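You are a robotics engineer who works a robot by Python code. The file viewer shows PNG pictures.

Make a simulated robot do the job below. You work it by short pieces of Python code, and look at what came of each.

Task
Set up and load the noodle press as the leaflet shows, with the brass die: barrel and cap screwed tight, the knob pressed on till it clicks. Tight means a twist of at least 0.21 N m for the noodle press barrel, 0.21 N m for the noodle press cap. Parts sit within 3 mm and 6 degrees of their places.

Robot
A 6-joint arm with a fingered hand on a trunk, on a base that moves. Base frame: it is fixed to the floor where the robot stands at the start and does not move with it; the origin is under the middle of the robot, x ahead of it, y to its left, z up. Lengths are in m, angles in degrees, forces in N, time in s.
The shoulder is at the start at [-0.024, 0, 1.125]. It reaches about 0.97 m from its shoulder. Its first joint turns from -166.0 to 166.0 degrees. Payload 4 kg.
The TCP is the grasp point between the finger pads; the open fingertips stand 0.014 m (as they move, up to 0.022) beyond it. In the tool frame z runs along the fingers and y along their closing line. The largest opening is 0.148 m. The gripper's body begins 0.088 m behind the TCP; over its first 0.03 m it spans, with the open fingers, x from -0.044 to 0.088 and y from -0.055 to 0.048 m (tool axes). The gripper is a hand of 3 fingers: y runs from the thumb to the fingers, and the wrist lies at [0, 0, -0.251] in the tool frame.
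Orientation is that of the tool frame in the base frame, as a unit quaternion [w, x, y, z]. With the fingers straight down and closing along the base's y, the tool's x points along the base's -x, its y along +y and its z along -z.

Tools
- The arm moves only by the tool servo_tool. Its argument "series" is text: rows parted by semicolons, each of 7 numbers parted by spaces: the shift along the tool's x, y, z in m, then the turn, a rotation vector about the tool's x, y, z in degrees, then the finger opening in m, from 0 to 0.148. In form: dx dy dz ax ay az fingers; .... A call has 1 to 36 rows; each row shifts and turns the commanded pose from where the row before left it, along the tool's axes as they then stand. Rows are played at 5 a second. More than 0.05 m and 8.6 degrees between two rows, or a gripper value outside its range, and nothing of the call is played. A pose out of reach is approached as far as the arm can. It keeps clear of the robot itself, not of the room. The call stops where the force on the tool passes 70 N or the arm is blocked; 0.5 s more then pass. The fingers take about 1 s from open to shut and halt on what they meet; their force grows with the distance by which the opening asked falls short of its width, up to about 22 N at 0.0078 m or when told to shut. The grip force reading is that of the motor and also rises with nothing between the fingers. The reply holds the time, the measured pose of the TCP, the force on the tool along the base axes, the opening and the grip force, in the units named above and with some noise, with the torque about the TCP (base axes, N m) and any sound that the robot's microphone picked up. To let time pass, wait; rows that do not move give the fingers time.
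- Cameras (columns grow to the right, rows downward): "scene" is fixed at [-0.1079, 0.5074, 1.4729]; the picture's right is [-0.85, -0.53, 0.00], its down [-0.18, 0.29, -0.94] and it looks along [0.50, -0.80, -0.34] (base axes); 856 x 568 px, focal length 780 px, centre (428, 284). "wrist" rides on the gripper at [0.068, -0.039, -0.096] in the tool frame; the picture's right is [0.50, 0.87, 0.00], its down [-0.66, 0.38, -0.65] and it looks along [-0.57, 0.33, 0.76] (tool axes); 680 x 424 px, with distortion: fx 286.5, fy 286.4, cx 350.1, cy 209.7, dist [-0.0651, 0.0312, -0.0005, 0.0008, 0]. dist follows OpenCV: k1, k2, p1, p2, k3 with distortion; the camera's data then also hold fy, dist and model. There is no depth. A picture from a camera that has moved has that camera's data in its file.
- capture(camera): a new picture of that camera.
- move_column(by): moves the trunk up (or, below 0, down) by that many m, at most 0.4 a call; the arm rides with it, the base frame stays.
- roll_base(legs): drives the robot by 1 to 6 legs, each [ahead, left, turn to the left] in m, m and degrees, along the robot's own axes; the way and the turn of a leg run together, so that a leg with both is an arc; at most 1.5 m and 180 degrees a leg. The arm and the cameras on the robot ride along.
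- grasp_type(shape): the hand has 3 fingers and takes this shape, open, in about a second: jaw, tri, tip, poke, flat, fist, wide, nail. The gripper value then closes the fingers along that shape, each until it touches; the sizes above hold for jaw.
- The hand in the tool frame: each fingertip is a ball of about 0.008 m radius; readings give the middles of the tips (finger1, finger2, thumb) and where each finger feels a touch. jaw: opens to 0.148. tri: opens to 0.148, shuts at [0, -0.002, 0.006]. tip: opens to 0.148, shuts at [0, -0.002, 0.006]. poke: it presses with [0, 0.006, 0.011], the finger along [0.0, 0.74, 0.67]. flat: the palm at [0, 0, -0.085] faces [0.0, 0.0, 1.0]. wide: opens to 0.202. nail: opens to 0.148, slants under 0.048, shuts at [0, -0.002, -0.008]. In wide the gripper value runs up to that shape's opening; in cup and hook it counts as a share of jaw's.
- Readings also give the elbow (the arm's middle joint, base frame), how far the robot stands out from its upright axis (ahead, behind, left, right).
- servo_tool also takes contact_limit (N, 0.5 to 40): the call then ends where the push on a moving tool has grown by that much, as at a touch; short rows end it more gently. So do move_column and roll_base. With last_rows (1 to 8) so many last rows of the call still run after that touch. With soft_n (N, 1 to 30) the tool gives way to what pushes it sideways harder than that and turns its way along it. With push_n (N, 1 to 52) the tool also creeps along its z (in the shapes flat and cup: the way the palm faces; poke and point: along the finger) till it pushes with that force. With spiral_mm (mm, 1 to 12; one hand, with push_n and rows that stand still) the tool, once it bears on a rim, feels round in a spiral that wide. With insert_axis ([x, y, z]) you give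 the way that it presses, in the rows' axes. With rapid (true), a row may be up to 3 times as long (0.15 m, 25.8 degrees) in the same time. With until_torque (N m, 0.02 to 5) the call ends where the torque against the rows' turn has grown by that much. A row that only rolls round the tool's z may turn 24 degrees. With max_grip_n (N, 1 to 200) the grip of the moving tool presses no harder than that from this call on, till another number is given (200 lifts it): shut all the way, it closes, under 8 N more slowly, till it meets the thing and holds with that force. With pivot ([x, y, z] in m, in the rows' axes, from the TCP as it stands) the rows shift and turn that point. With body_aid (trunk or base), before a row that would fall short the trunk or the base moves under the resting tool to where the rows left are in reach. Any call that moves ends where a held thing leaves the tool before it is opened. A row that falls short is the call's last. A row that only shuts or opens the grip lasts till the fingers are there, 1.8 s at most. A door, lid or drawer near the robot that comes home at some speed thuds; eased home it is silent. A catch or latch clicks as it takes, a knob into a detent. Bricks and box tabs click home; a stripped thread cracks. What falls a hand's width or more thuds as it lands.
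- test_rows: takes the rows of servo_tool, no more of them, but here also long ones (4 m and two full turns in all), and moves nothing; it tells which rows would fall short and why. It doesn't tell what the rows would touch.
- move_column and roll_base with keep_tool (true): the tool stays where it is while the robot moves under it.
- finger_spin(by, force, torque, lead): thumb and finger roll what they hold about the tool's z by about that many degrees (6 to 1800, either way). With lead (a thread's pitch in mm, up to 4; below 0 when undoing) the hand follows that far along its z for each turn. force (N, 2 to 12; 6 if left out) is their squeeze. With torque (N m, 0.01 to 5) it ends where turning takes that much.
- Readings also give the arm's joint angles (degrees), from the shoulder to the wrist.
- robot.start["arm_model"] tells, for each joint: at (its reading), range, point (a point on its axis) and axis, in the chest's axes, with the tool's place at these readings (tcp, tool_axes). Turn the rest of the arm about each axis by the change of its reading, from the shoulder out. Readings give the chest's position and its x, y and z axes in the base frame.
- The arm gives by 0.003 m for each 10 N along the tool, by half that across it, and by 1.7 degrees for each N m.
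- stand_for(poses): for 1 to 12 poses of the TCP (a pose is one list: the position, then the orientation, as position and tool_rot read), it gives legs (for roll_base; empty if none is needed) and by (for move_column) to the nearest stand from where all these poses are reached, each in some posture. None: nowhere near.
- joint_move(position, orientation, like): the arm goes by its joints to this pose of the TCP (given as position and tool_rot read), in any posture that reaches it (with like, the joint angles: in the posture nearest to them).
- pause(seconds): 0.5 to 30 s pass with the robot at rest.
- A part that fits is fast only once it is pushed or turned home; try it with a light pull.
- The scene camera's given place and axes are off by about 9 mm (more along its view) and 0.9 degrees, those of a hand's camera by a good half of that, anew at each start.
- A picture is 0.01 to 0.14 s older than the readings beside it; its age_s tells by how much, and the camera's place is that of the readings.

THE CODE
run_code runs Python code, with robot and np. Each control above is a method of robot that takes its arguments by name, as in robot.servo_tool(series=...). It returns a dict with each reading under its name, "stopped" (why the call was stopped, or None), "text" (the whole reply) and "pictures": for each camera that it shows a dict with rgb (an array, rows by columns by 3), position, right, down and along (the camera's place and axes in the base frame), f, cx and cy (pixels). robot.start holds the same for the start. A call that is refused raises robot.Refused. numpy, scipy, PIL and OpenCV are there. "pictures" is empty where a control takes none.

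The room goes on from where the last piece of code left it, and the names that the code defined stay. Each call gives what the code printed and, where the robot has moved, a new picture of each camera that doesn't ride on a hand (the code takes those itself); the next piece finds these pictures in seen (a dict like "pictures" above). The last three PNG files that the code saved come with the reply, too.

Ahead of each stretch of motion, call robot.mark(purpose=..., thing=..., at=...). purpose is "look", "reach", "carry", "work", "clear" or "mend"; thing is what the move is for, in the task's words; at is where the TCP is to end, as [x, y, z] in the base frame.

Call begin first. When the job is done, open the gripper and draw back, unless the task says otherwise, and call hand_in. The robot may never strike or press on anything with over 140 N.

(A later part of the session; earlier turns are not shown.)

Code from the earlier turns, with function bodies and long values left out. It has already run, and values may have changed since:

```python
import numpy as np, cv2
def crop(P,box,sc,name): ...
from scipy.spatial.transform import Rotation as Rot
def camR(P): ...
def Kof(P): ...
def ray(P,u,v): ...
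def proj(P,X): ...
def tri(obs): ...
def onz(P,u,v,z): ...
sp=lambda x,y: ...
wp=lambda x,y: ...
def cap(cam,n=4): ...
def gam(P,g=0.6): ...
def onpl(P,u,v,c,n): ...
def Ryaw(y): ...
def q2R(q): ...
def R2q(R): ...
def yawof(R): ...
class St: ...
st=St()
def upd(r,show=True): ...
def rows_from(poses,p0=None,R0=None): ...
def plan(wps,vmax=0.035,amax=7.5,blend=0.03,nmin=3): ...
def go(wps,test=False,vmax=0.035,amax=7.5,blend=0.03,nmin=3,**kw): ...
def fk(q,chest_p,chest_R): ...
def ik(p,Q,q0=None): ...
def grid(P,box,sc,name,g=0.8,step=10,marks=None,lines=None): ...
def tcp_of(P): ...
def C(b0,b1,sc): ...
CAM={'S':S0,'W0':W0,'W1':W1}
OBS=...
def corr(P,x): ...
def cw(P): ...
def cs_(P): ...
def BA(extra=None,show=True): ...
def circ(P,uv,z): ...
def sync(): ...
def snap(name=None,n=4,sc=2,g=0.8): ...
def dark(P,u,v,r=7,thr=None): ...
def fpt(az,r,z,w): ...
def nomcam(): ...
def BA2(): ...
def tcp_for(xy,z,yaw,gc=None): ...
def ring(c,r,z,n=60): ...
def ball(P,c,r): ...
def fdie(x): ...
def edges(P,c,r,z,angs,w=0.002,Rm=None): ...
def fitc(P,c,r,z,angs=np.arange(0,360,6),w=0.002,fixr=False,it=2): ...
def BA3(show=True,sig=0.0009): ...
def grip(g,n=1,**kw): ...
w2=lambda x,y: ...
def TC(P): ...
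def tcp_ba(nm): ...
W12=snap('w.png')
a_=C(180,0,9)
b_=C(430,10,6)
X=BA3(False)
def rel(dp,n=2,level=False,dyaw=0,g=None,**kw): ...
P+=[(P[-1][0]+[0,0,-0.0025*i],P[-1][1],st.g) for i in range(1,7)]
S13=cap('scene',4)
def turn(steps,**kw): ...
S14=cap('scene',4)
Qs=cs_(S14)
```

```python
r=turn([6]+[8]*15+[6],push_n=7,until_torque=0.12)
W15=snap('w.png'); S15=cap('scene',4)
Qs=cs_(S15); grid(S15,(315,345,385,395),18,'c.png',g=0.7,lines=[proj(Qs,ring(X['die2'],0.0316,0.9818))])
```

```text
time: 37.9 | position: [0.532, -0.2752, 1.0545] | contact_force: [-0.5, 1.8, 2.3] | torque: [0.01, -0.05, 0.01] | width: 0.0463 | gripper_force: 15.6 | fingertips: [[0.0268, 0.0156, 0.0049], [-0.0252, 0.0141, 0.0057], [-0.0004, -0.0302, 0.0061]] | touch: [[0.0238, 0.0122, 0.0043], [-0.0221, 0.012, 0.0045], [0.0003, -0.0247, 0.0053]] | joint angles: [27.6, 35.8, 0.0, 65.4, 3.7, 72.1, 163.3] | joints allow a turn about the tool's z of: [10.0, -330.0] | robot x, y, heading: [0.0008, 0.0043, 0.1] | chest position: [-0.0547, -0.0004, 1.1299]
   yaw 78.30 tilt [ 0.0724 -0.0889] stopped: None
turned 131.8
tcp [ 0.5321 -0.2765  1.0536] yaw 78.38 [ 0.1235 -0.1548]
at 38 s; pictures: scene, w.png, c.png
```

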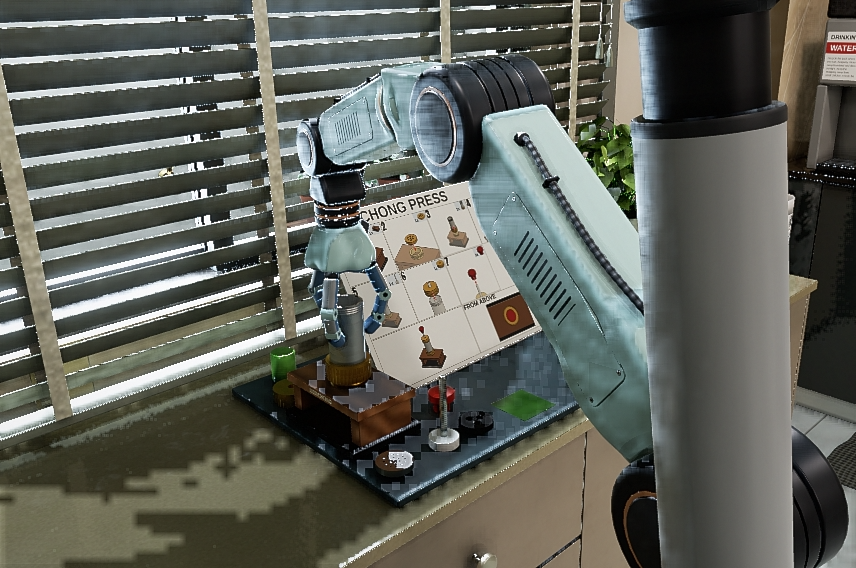

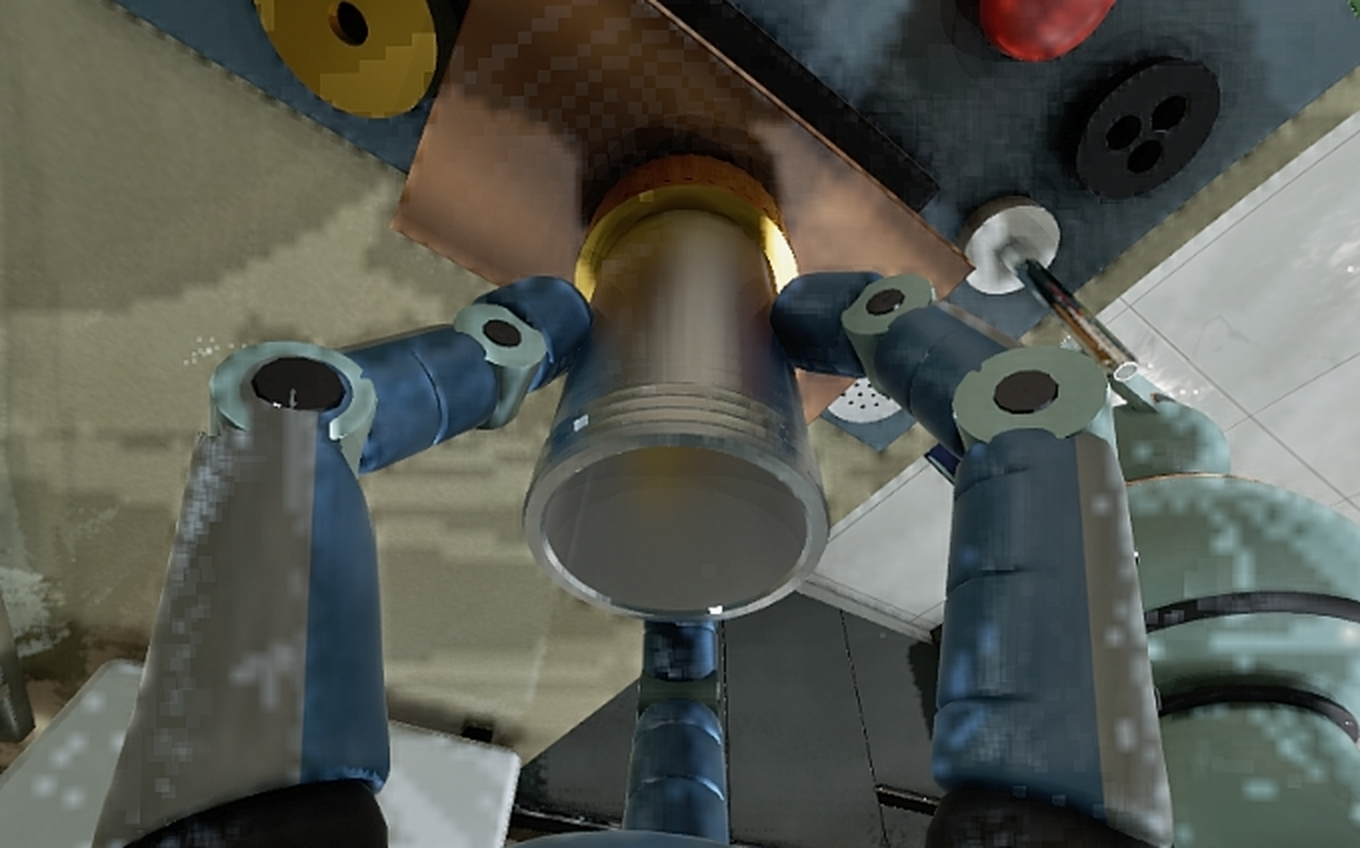

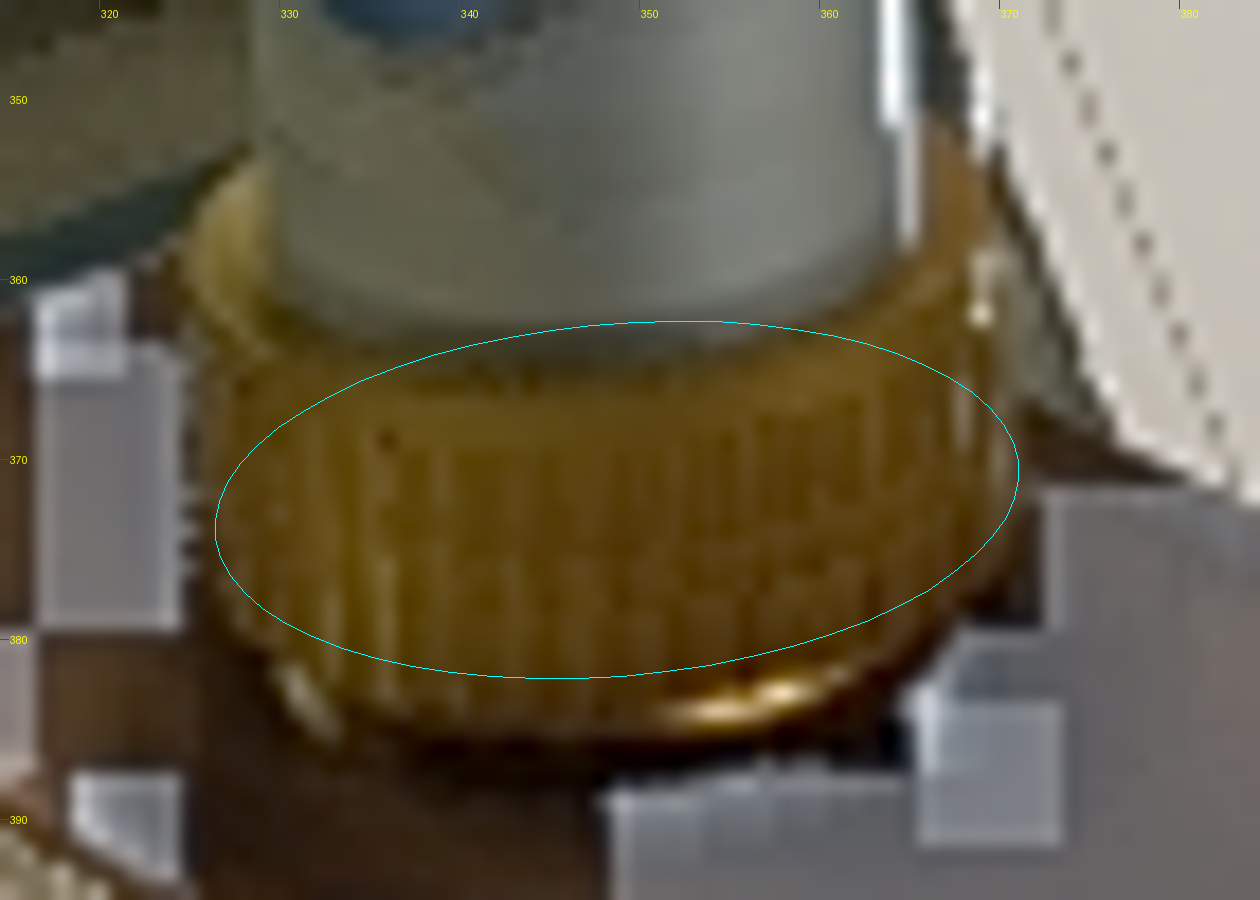

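```python
rows=['0 0 0 0 0 0 0.068']+['0 0 0 0 0 %.1f 0.068'%(-a) for a in [12,20]+[23]*9+[20,11]]
q0=st.r['joint angles'][6]
r=upd(robot.servo_tool(series=';'.join(rows))); st.g=0.068; st.yaw-=r['joint angles'][6]-q0
W16=snap('w.png')
c,r_,uv,e=fitc(TC(W16),[0,0],0.0253,-0.0358,np.r_[np.arange(60,240,4)],w=0.0015); print('top outer',c,r_,len(uv),round(e,2))
c2,r2,uv2,e=fitc(TC(W16),[0,0],0.0314,0.050,np.arange(-30-100,-30+100,3),w=0.0015); print('collar',c2,r2,len(uv2))
```

```text
time: 42.2 | position: [0.5334, -0.2767, 1.0525] | contact_force: [0.8, -0.2, -0.1] | torque: [-0.02, 0.02, -0.01] | width: 0.0684 | gripper_force: 0.0 | fingertips: [[0.0366, 0.0199, 0.0065], [-0.0356, 0.0207, 0.0065], [0.0003, -0.0425, 0.0056]] | joint angles: [27.7, 36.1, 0.0, 65.1, 3.9, 72.4, -107.0] | joints allow a turn about the tool's z of: [280.0, -60.0] | robot x, y, heading: [0.0008, 0.0043, 0.1] | chest position: [-0.0542, -0.0007, 1.1299]
   yaw -11.71 tilt [-0.0789  0.3536] stopped: None
tcp [ 0.5319 -0.2778  1.053 ] yaw -11.70 [-0.211   0.2567]
top outer [ 0.0014 -0.0003] 0.026346514569655206 24 0.32
collar [-0.0017  0.0009] 0.03212076186214444 46
at 42 s; pictures: scene, w.png
```

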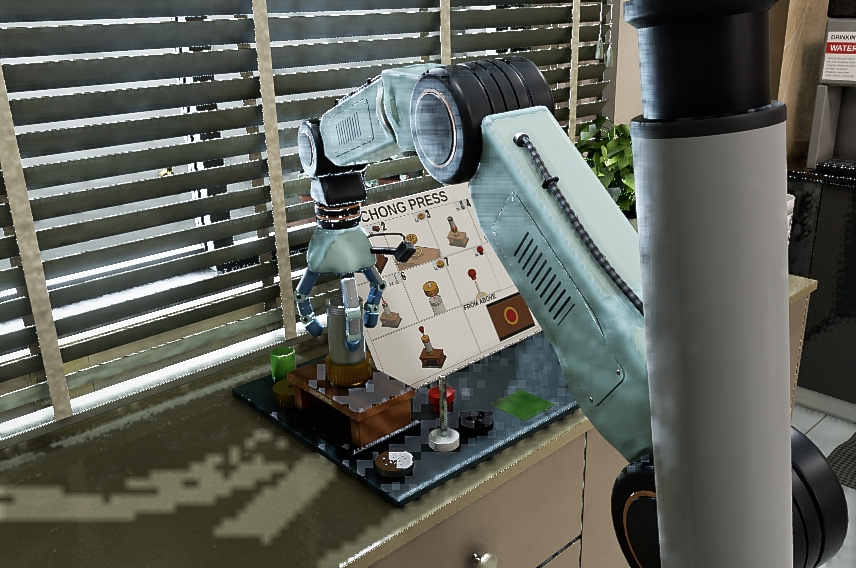

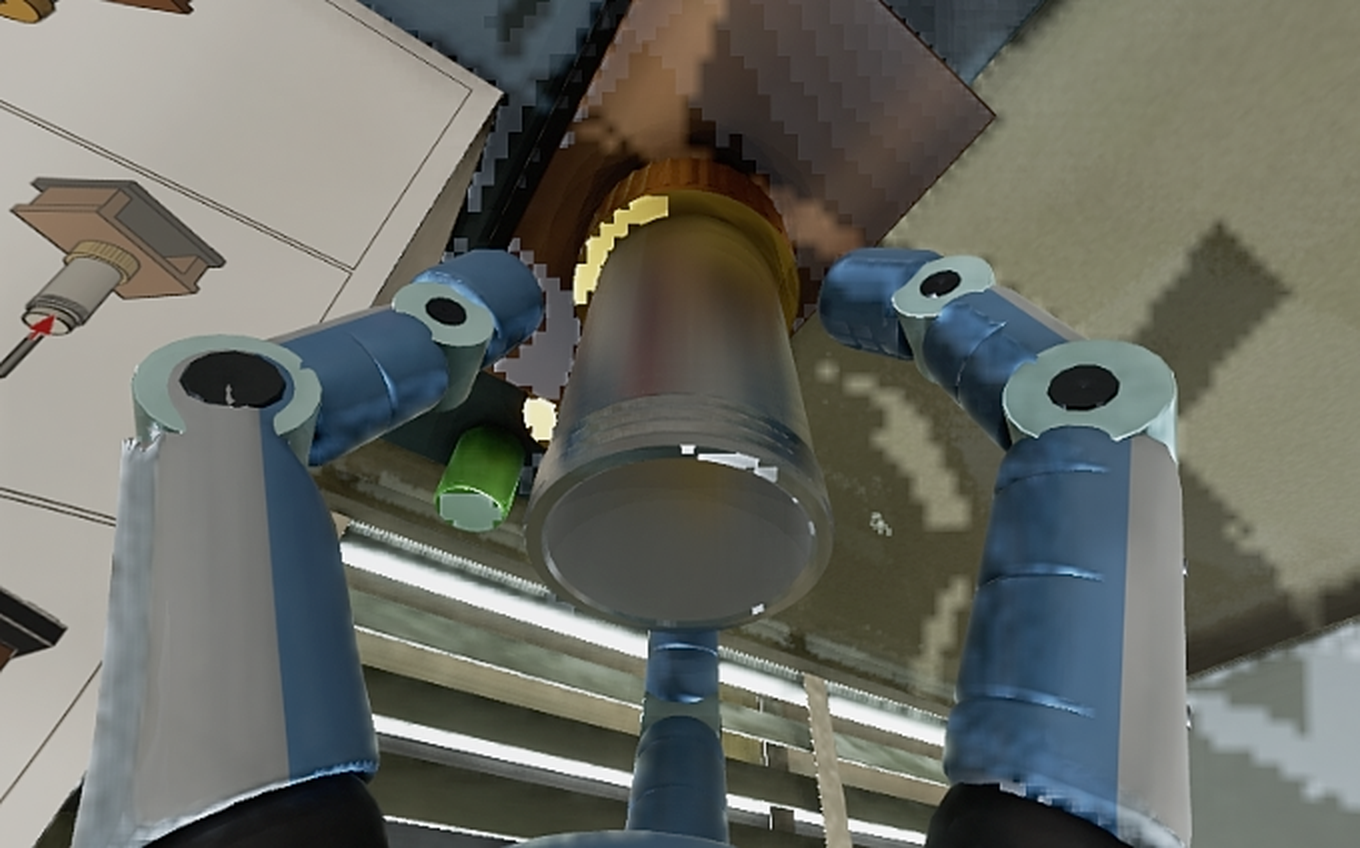

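```python
P=rel([0.0005,0.0008,0],1,g=0.035); P+=[P[-1]]
r=upd(robot.servo_tool(series=rows_from(P),max_grip_n=16)); st.g=0.035
r=turn([5]+[8]*32,push_n=8,until_torque=0.12)
W17=snap('w.png'); S17=cap('scene',4)
Qs=cs_(S17); grid(S17,(315,345,385,395),18,'c.png',g=0.7,lines=[proj(Qs,ring(X['die2'],0.0316,0.9818))])
```

```text
time: 43.4 | position: [0.5329, -0.2751, 1.0521] | contact_force: [0.5, -2.6, 0.3] | torque: [-0.05, -0.02, 0.03] | width: 0.0479 | gripper_force: 15.8 | fingertips: [[0.0265, 0.0157, 0.0048], [-0.0261, 0.0157, 0.0045], [-0.0002, -0.0303, 0.0052]] | touch: [[0.0219, 0.0119, 0.0052], [-0.0207, 0.0119, 0.0059], [0.0011, -0.025, 0.0053]] | joint angles: [27.5, 36.1, 0.0, 65.3, 3.8, 72.2, -106.6] | joints allow a turn about the tool's z of: [280.0, -60.0] | robot x, y, heading: [0.0008, 0.0043, 0.1] | chest position: [-0.0542, -0.0011, 1.1299]
   yaw -11.93 tilt [-0.2159  0.1377] stopped: None
time: 50.5 | position: [0.5329, -0.2754, 1.0488] | contact_force: [-1.4, -0.8, 7.7] | torque: [-0.05, -0.01, 0.04] | width: 0.0483 | gripper_force: 16.0 | fingertips: [[0.0262, 0.0138, 0.0049], [-0.0246, 0.0149, 0.004], [-0.0002, -0.0303, 0.0052]] | touch: [[0.0233, 0.0121, 0.0046], [-0.0209, 0.0114, 0.0043], [0.0006, -0.0245, 0.0055]] | joint angles: [27.5, 36.1, 0.0, 65.9, 3.8, 71.3, 154.1] | joints allow a turn about the tool's z of: [10.0, -320.0] | robot x, y, heading: [0.0008, 0.0043, 0.1] | chest position: [-0.0555, 0.0, 1.1303]
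   yaw 87.41 tilt [0.0828 0.0792] stopped: None
turned 260.7
tcp [ 0.53   -0.2756  1.0475] yaw 87.27 [ 0.025  -0.0476]
at 50 s; pictures: scene, w.png, c.png
```

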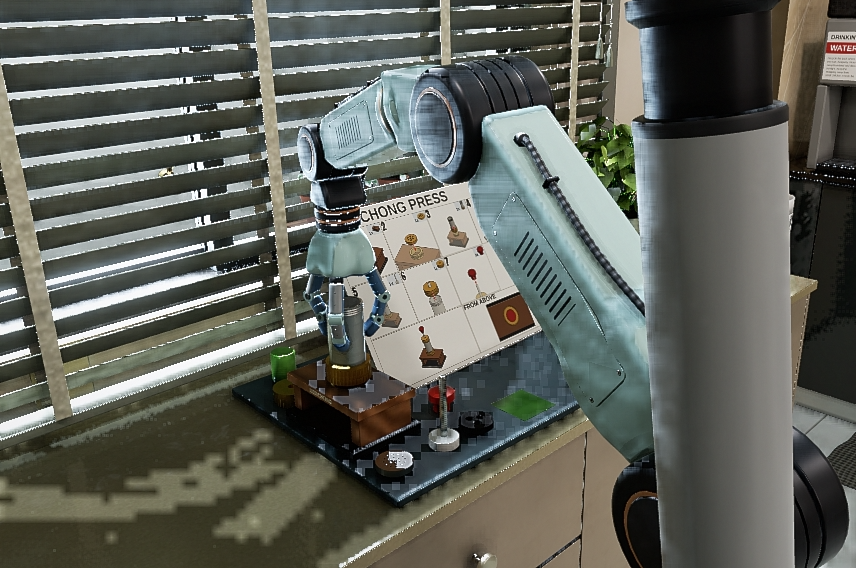

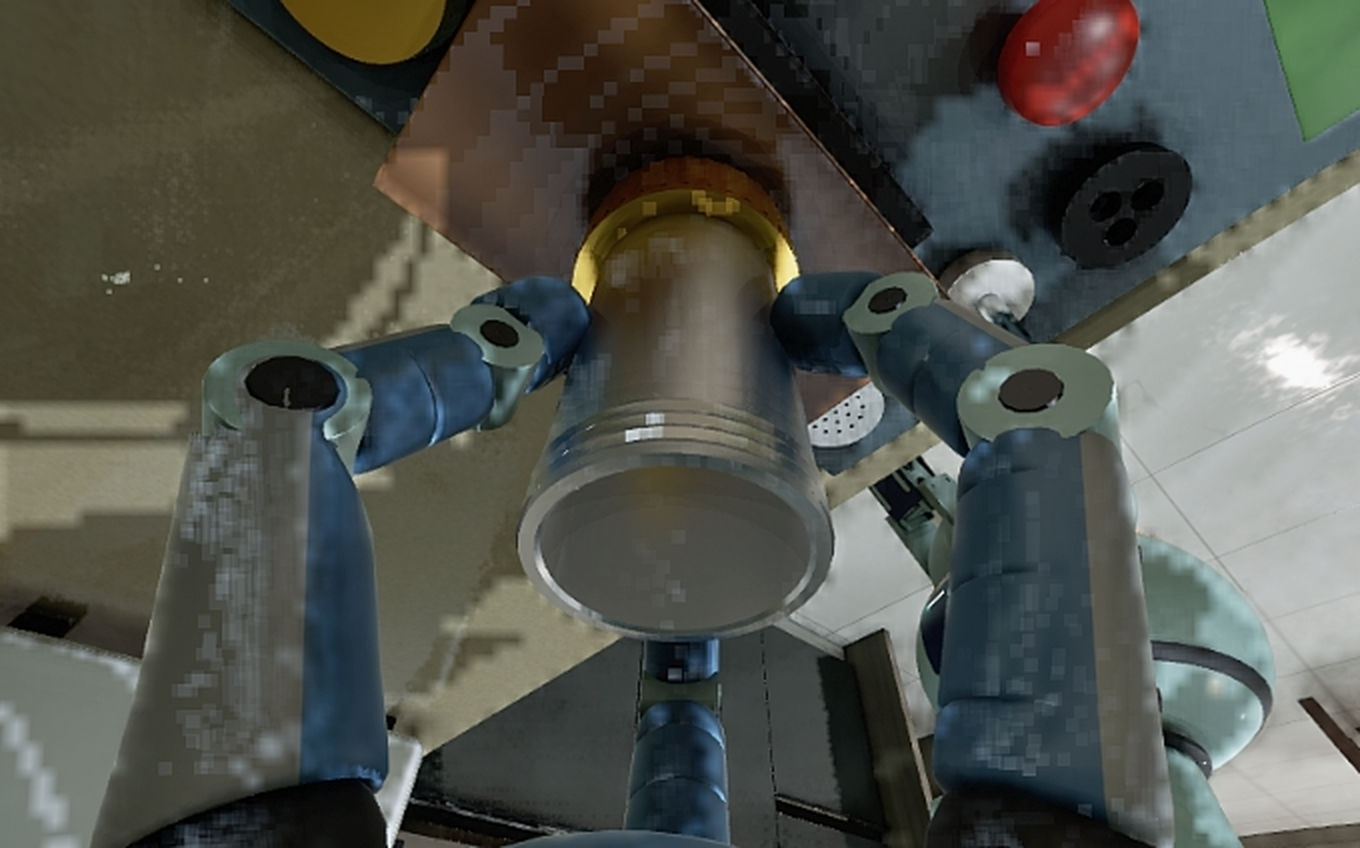

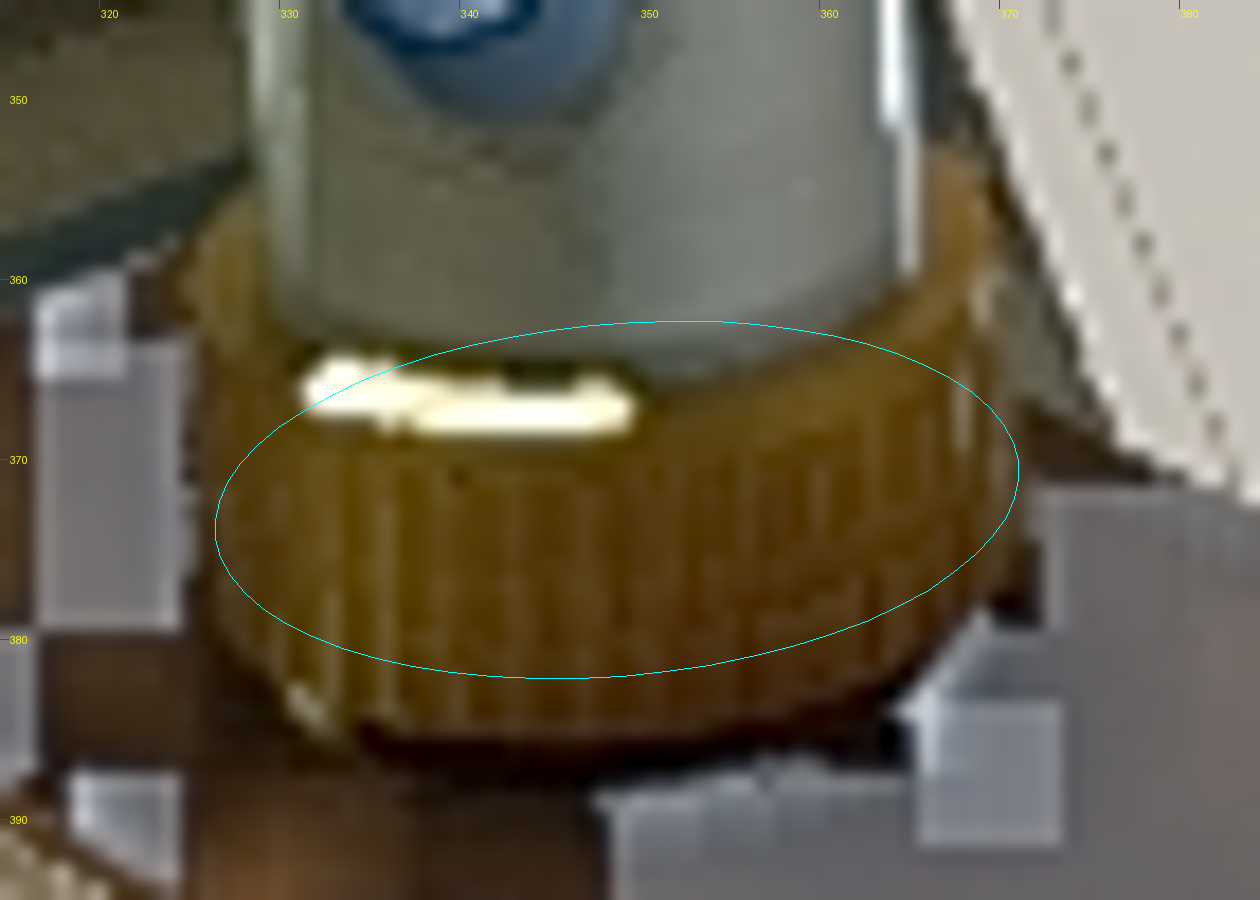

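```python
def rewind(total,g=0.068,dz=0.0,dxy=(0,0)):
    n=int(np.ceil((total-32)/23.))+2; mid=(total-24)/(n-2); steps=[12]+[mid]*(n-2)+[12]
    P=[(st.p.copy(),st.R.copy(),g)]; a=0
    for i,s in enumerate(steps):
        a+=s; P.append((st.p+np.array([dxy[0],dxy[1],dz])*(i+1)/n,st.R@Rot.from_euler('z',-a,degrees=True).as_matrix(),g))
    assert mid<=24
    q0=st.r['joint angles'][6]
    r=upd(robot.servo_tool(series=rows_from(P))); st.g=g; st.yaw-=r['joint angles'][6]-q0; return r
try:
    r=rewind(296,dz=0.004)
except robot.Refused as e:
    print('refused',e)
```

```text
time: 54.7 | position: [0.533, -0.2751, 1.0492] | contact_force: [-0.7, -0.2, 0.2] | torque: [-0.01, 0.01, 0.02] | width: 0.0671 | gripper_force: 0.0 | fingertips: [[0.0371, 0.0209, 0.0061], [-0.0359, 0.0209, 0.0058], [0.0001, -0.0419, 0.0057]] | joint angles: [27.5, 36.2, 0.0, 65.6, 3.8, 71.9, -142.0] | joints allow a turn about the tool's z of: [310.0, -30.0] | robot x, y, heading: [0.0008, 0.0043, 0.1] | chest position: [-0.0542, -0.0003, 1.129]
   yaw 23.43 tilt [-0.3832  0.1546] stopped: None
at 55 s; pictures: scene
```

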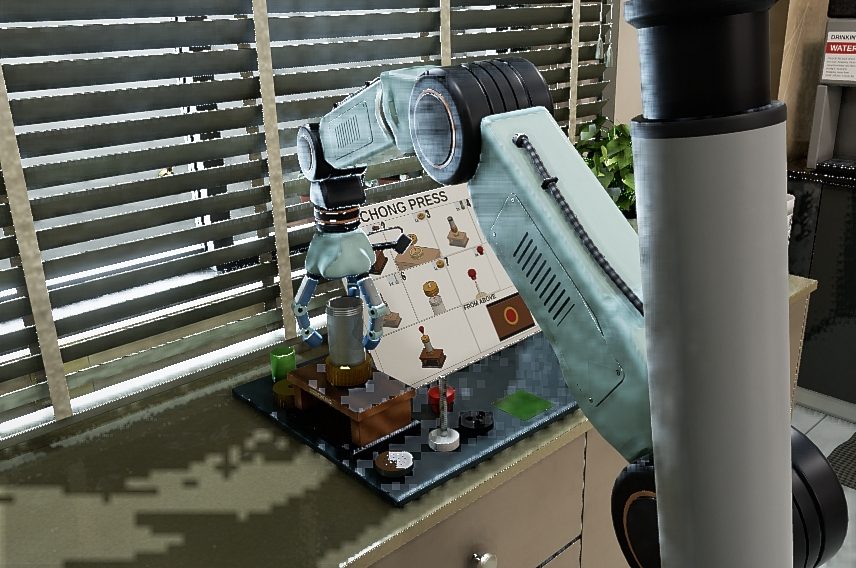

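```python
r=grip(0.035,2,max_grip_n=16)
r=turn([5]+[8]*35,push_n=8,until_torque=0.12)
W18=snap('w.png'); S18=cap('scene',4)
Qs=cs_(S18); grid(S18,(315,345,385,395),18,'c.png',g=0.7,lines=[proj(Qs,ring(X['die2'],0.0316,0.9818))])
```

```text
time: 55.9 | position: [0.5332, -0.2755, 1.0486] | contact_force: [1.0, -2.0, 0.1] | mean force: [-0.06, -0.57, 0.01] | torque: [-0.02, -0.01, -0.05] | width: 0.0448 | gripper_force: 15.8 | fingertips: [[0.0259, 0.0154, 0.0057], [-0.0253, 0.0145, 0.0053], [0.0001, -0.0297, 0.0047]] | touch: [[0.0216, 0.0125, 0.0059], [-0.0211, 0.0123, 0.0048], [0.0002, -0.0252, 0.0065]] | joint angles: [27.5, 36.2, 0.0, 65.6, 3.7, 71.8, -141.7] | joints allow a turn about the tool's z of: [310.0, -30.0] | robot x, y, heading: [0.0008, 0.0043, 0.1] | chest position: [-0.054, -0.0005, 1.129]
   yaw 23.32 tilt [-0.2709  0.1782] stopped: None
time: 63.5 | position: [0.5325, -0.276, 1.0443] | contact_force: [0.5, -0.9, 7.7] | torque: [-0.03, 0.01, 0.07] | width: 0.0465 | gripper_force: 16.0 | fingertips: [[0.0274, 0.0142, 0.005], [-0.0253, 0.0145, 0.0053], [0.0001, -0.0297, 0.0047]] | touch: [[0.0236, 0.0108, 0.0048], [-0.021, 0.0121, 0.005], [0.0006, -0.0248, 0.005]] | joint angles: [27.5, 36.0, 0.0, 66.9, 3.6, 70.2, 142.9] | joints allow a turn about the tool's z of: [30.0, -310.0] | robot x, y, heading: [0.0008, 0.0043, 0.1] | chest position: [-0.0546, -0.0001, 1.129]
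   yaw 98.76 tilt [ 0.1863 -0.3108] stopped: None
turned 284.6
tcp [ 0.532  -0.274   1.0446] yaw 98.65 [ 0.2238 -0.2707]
at 64 s; pictures: scene, w.png, c.png
```

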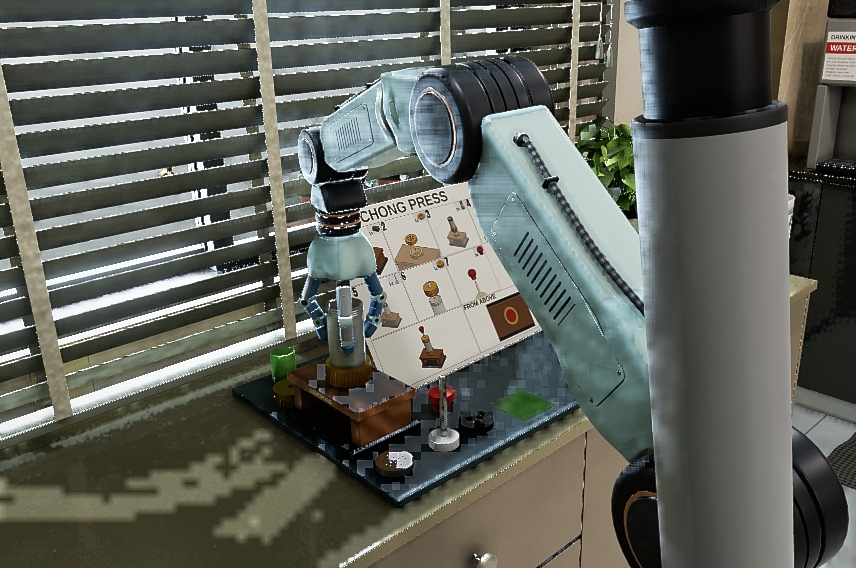

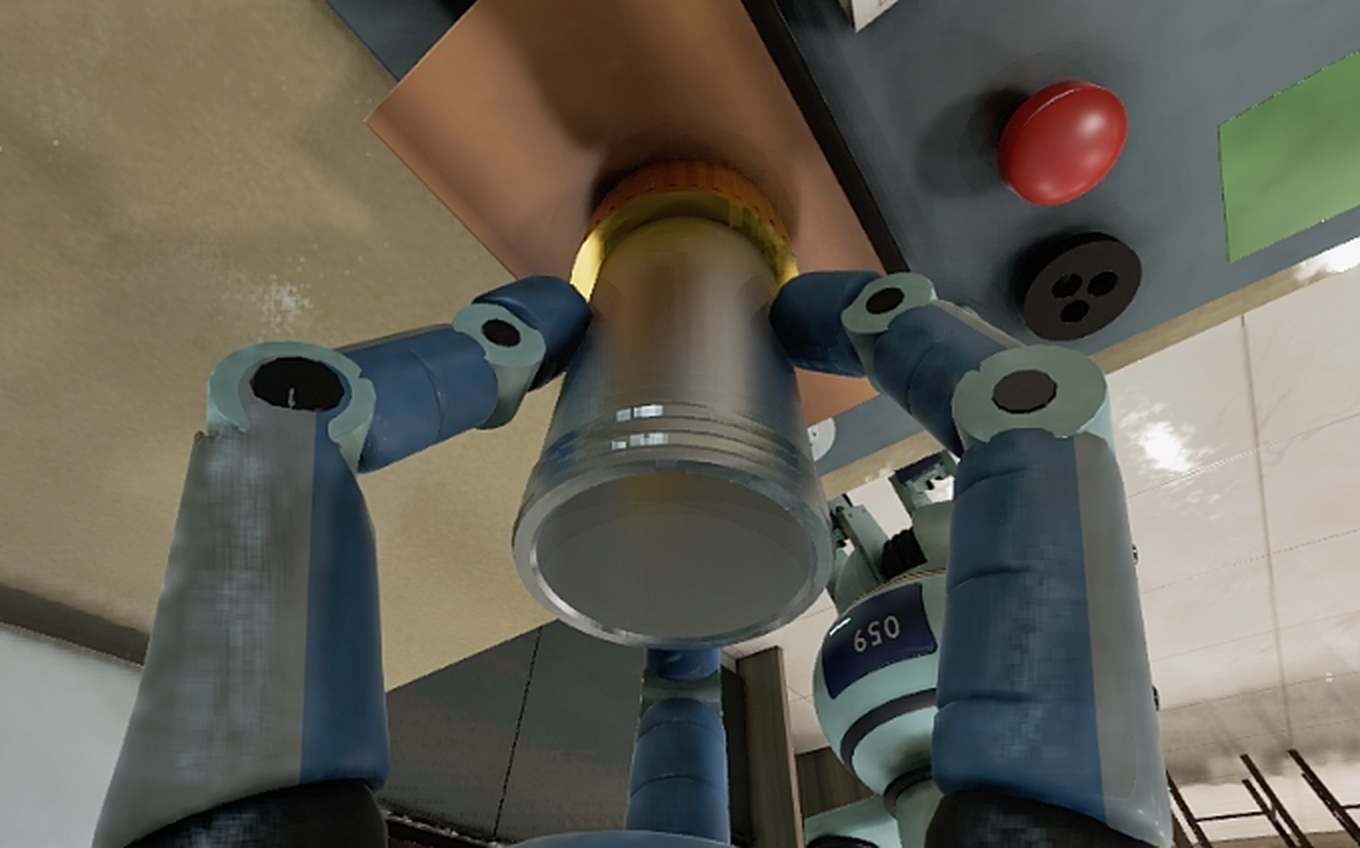

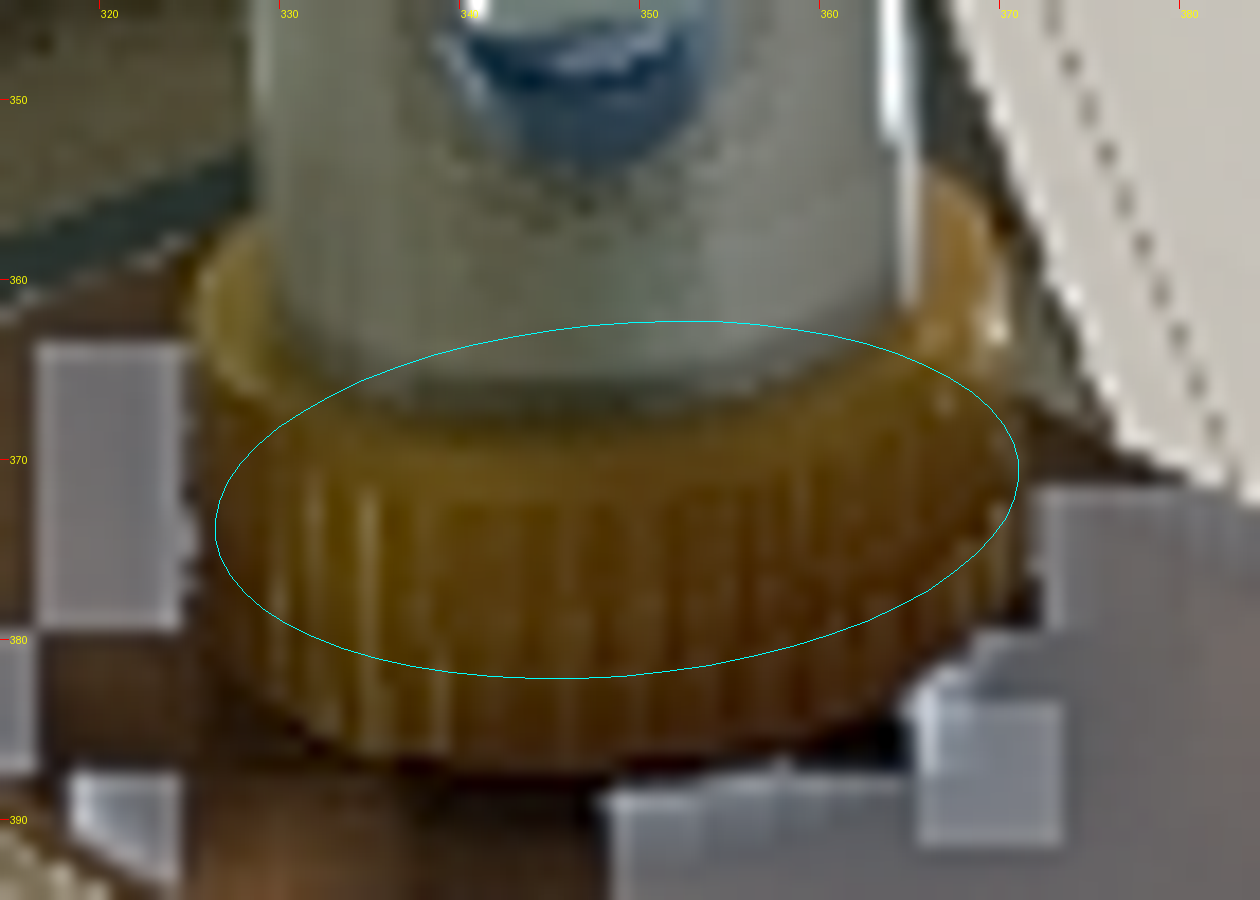

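```python
r=turn([5]*5,push_n=8,until_torque=0.15)
```

```text
time: 64.9 | position: [0.5326, -0.2756, 1.044] | contact_force: [1.0, 0.6, 7.7] | torque: [-0.05, -0.03, 0.03] | width: 0.0463 | gripper_force: 16.4 | fingertips: [[0.0274, 0.0142, 0.005], [-0.0247, 0.0139, 0.005], [-0.0002, -0.0308, 0.0061]] | touch: [[0.0228, 0.0113, 0.0054], [-0.0199, 0.012, 0.005], [0.0006, -0.0266, 0.0057]] | joint angles: [27.5, 36.2, 0.0, 66.4, 3.7, 70.8, 168.0] | joints allow a turn about the tool's z of: [0.0, -340.0] | robot x, y, heading: [0.0008, 0.0043, 0.1] | chest position: [-0.0545, -0.0001, 1.129]
   yaw 73.49 tilt [-0.0919 -0.0686] stopped: None
turned 25.099999999999994
at 65 s; pictures: scene
```

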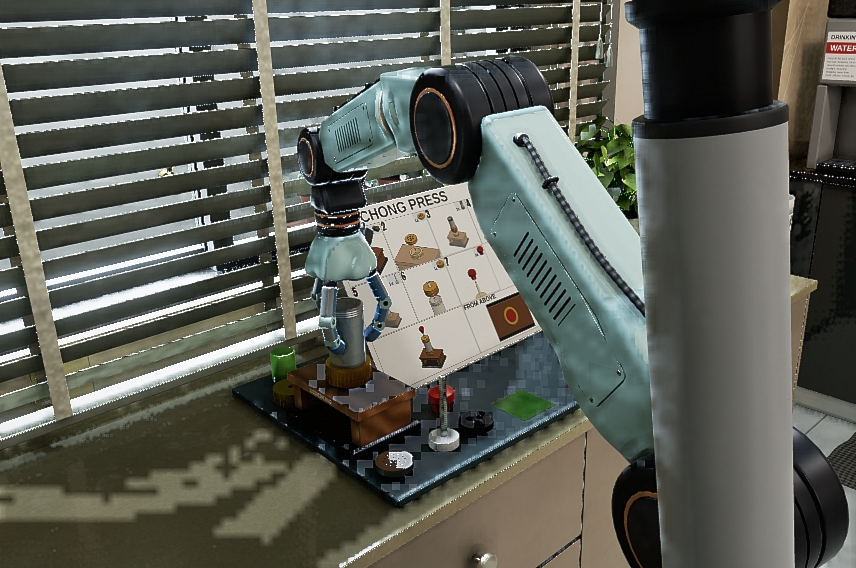

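```python
r=rewind(296,dz=0.004)
r=grip(0.035,2,max_grip_n=16)
r=turn([5]+[8]*35,push_n=8,until_torque=0.12)
W19=snap('w.png'); S19=cap('scene',4)
Qs=cs_(S19); grid(S19,(315,345,385,395),18,'c.png',g=0.7,lines=[proj(Qs,ring(X['die2'],0.0316,0.9818))])
```

```text
time: 69.1 | position: [0.5336, -0.2762, 1.0459] | contact_force: [-0.1, 0.9, 0.1] | torque: [0.03, 0.02, -0.03] | width: 0.0683 | gripper_force: 0.1 | fingertips: [[0.0362, 0.0217, 0.0065], [-0.0362, 0.0203, 0.0045], [0.0002, -0.0417, 0.0059]] | joint angles: [27.4, 36.3, 0.0, 66.0, 3.7, 71.1, -128.0] | joints allow a turn about the tool's z of: [300.0, -40.0] | robot x, y, heading: [0.0008, 0.0043, 0.1] | chest position: [-0.0542, -0.0003, 1.129]
   yaw 9.52 tilt [0. 0.] stopped: None
time: 70.9 | position: [0.5327, -0.2754, 1.044] | contact_force: [1.1, -1.9, -0.6] | mean force: [-0.62, -0.65, -0.12] | torque: [0.01, 0.01, 0.01] | width: 0.0486 | gripper_force: 15.7 | fingertips: [[0.0271, 0.0144, 0.0054], [-0.0251, 0.0141, 0.0041], [0.0, -0.03, 0.0055]] | touch: [[0.0229, 0.0119, 0.0053], [-0.0199, 0.0123, 0.0043], [0.0, -0.0249, 0.0054]] | joint angles: [27.4, 36.2, 0.0, 66.2, 3.6, 70.9, -127.6] | joints allow a turn about the tool's z of: [300.0, -40.0] | robot x, y, heading: [0.0008, 0.0043, 0.1] | chest position: [-0.054, -0.0006, 1.129]
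   yaw 9.18 tilt [-0.105  -0.1234] stopped: None
time: 77.8 | position: [0.533, -0.2751, 1.0402] | contact_force: [-3.9, -1.8, 0.8] | torque: [-0.02, 0.06, 0.1] | width: 0.0484 | gripper_force: 16.0 | fingertips: [[0.0271, 0.0144, 0.0054], [-0.025, 0.0154, 0.0037], [0.0, -0.03, 0.0055]] | touch: [[0.024, 0.012, 0.005], [-0.0204, 0.0125, 0.0036], [0.001, -0.0249, 0.0051]] | joint angles: [27.4, 36.2, 0.0, 66.8, 3.8, 70.3, 113.7] | joints allow a turn about the tool's z of: [50.0, -280.0] | robot x, y, heading: [0.0008, 0.0043, 0.1] | chest position: [-0.0546, -0.0004, 1.1289] | stopped in row 32: the torque grew by the amount asked; the commanded pose is now the measured one
   yaw 127.90 tilt [-0.0526  0.1533] stopped: stopped in row 32: the torque grew by the amount asked; the commanded pose is now the measured one
turned 241.3
tcp [ 0.5315 -0.2744  1.0413] yaw 127.76 [0.0733 0.162 ]
at 78 s; pictures: scene, w.png, c.png
```

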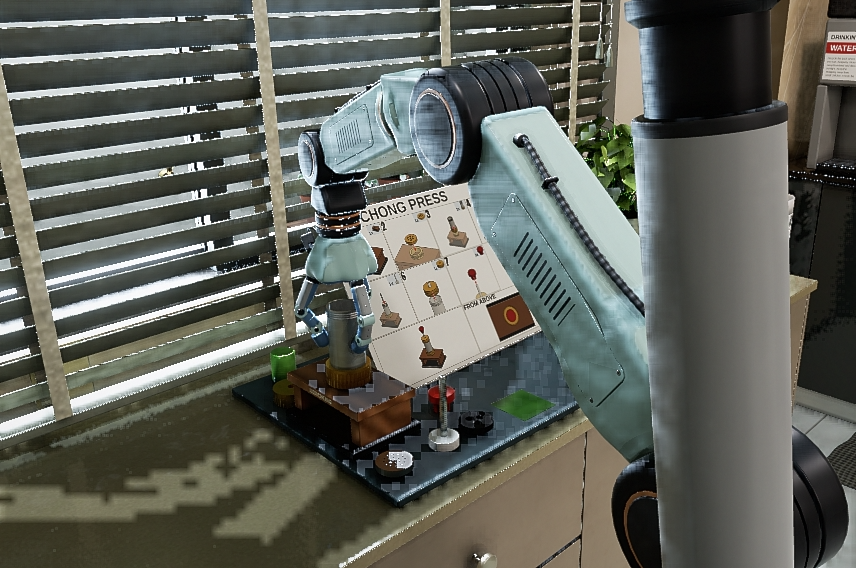

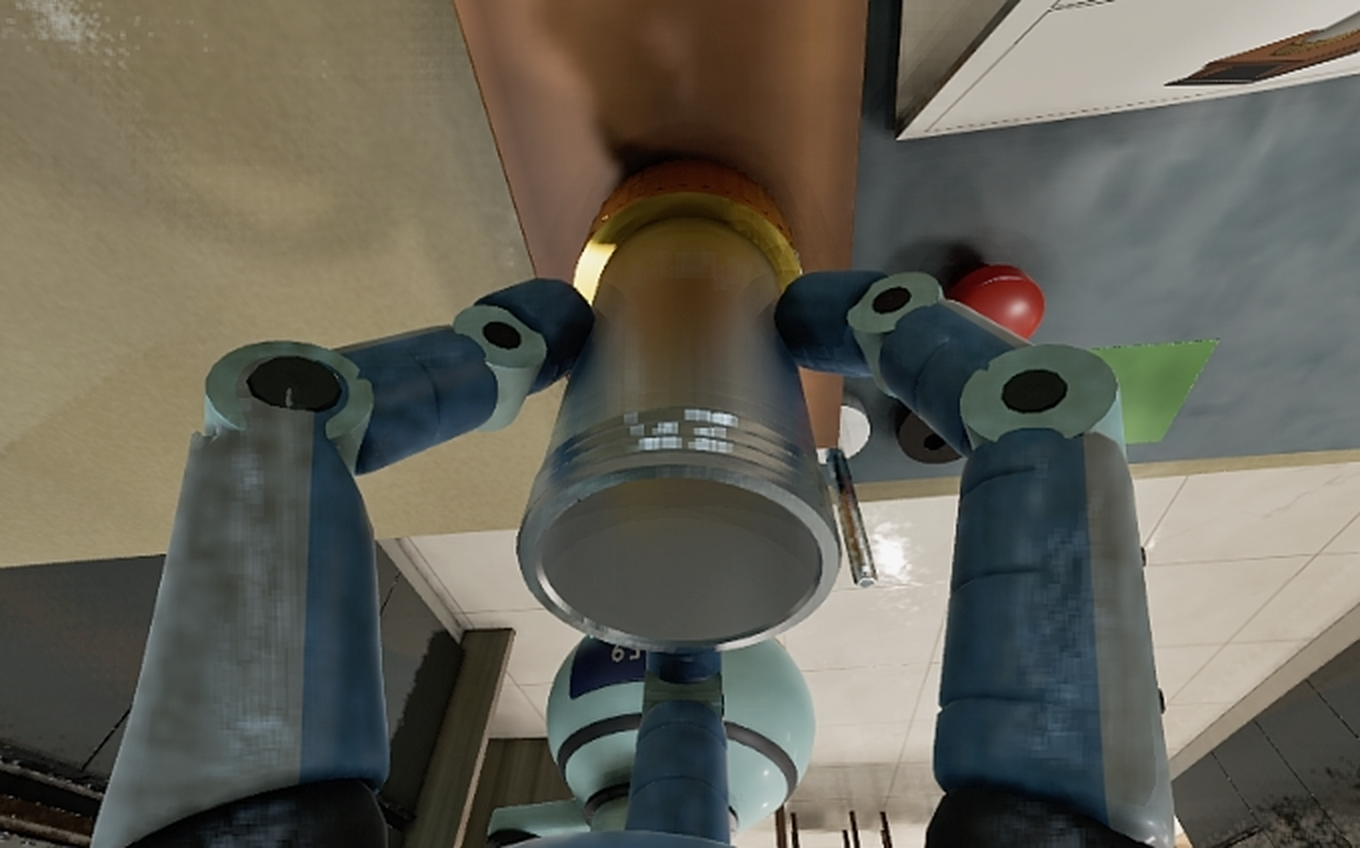

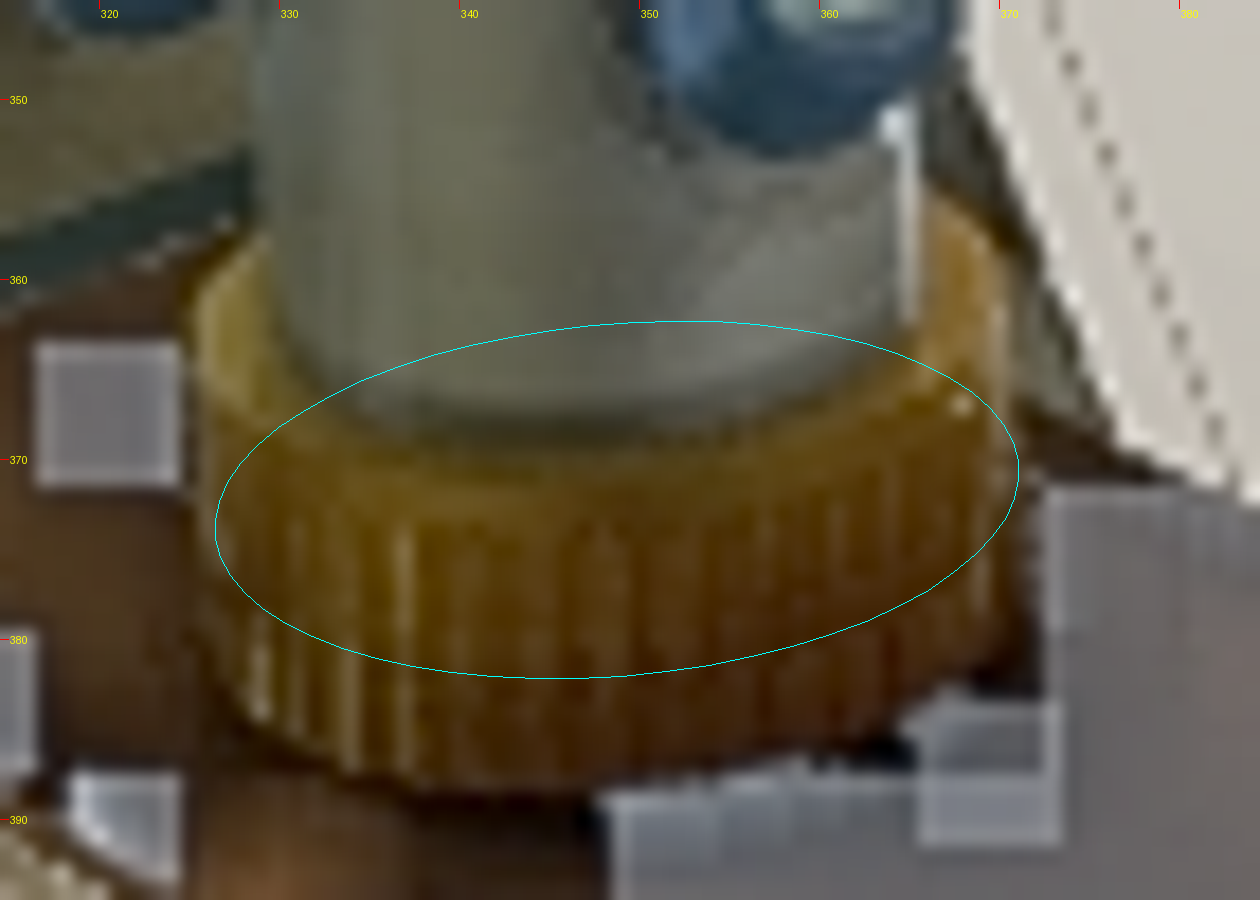

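```python
def tighten(goal=0.33,step=4,maxn=10,push=8):
    for i in range(maxn):
        q0=st.r['joint angles'][6]
        if q0+step>170: print('wrist limit'); break
        r=upd(robot.servo_tool(series=';'.join(['0 0 0 0 0 %.2f %.4f'%(step/2,st.g)]*2),push_n=push),show=False)
        st.yaw-=r['joint angles'][6]-q0
        print(r['joint angles'][6],r['torque'],r['contact_force'],r['position'],r['stopped'],[l for l in r['text'].split('\n') if 'sound' in l or 'hear' in l])
        if r['torque'][2]>=goal or r['stopped']: break
tighten()
S20=cap('scene',4); W20=snap('w.png')
print(r.keys())
crop(np.hstack([gam(S19)[340:460,280:430],gam(S20)[340:460,280:430]]),(0,0,300,120),4.5,'c.png')
```

```text
117.8 [-0.06, -0.02, 0.32] [-5.1, 1.4, 6.8] [0.5322, -0.2747, 1.0426] None []
121.1 [-0.05, 0.01, 0.45] [-3.1, 1.8, 7.7] [0.5323, -0.2748, 1.0426] None []
tcp [ 0.5311 -0.2744  1.0408] yaw 120.20 [0.3345 0.2161]
dict_keys(['stopped', 'text', 'time', 'position', 'tool_rot', 'contact_force', 'torque', 'width', 'gripper_force', 'shape', 'fingertips', 'touch', 'joint angles', 'elbow', "joints allow a turn about the tool's z of", 'trunk travel left (down, up)', 'robot x, y, heading', 'stands out', 'chest position', 'chest axes', 'stopped in row 32', 'pictures'])
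at 79 s; pictures: scene, w.png, c.png
```

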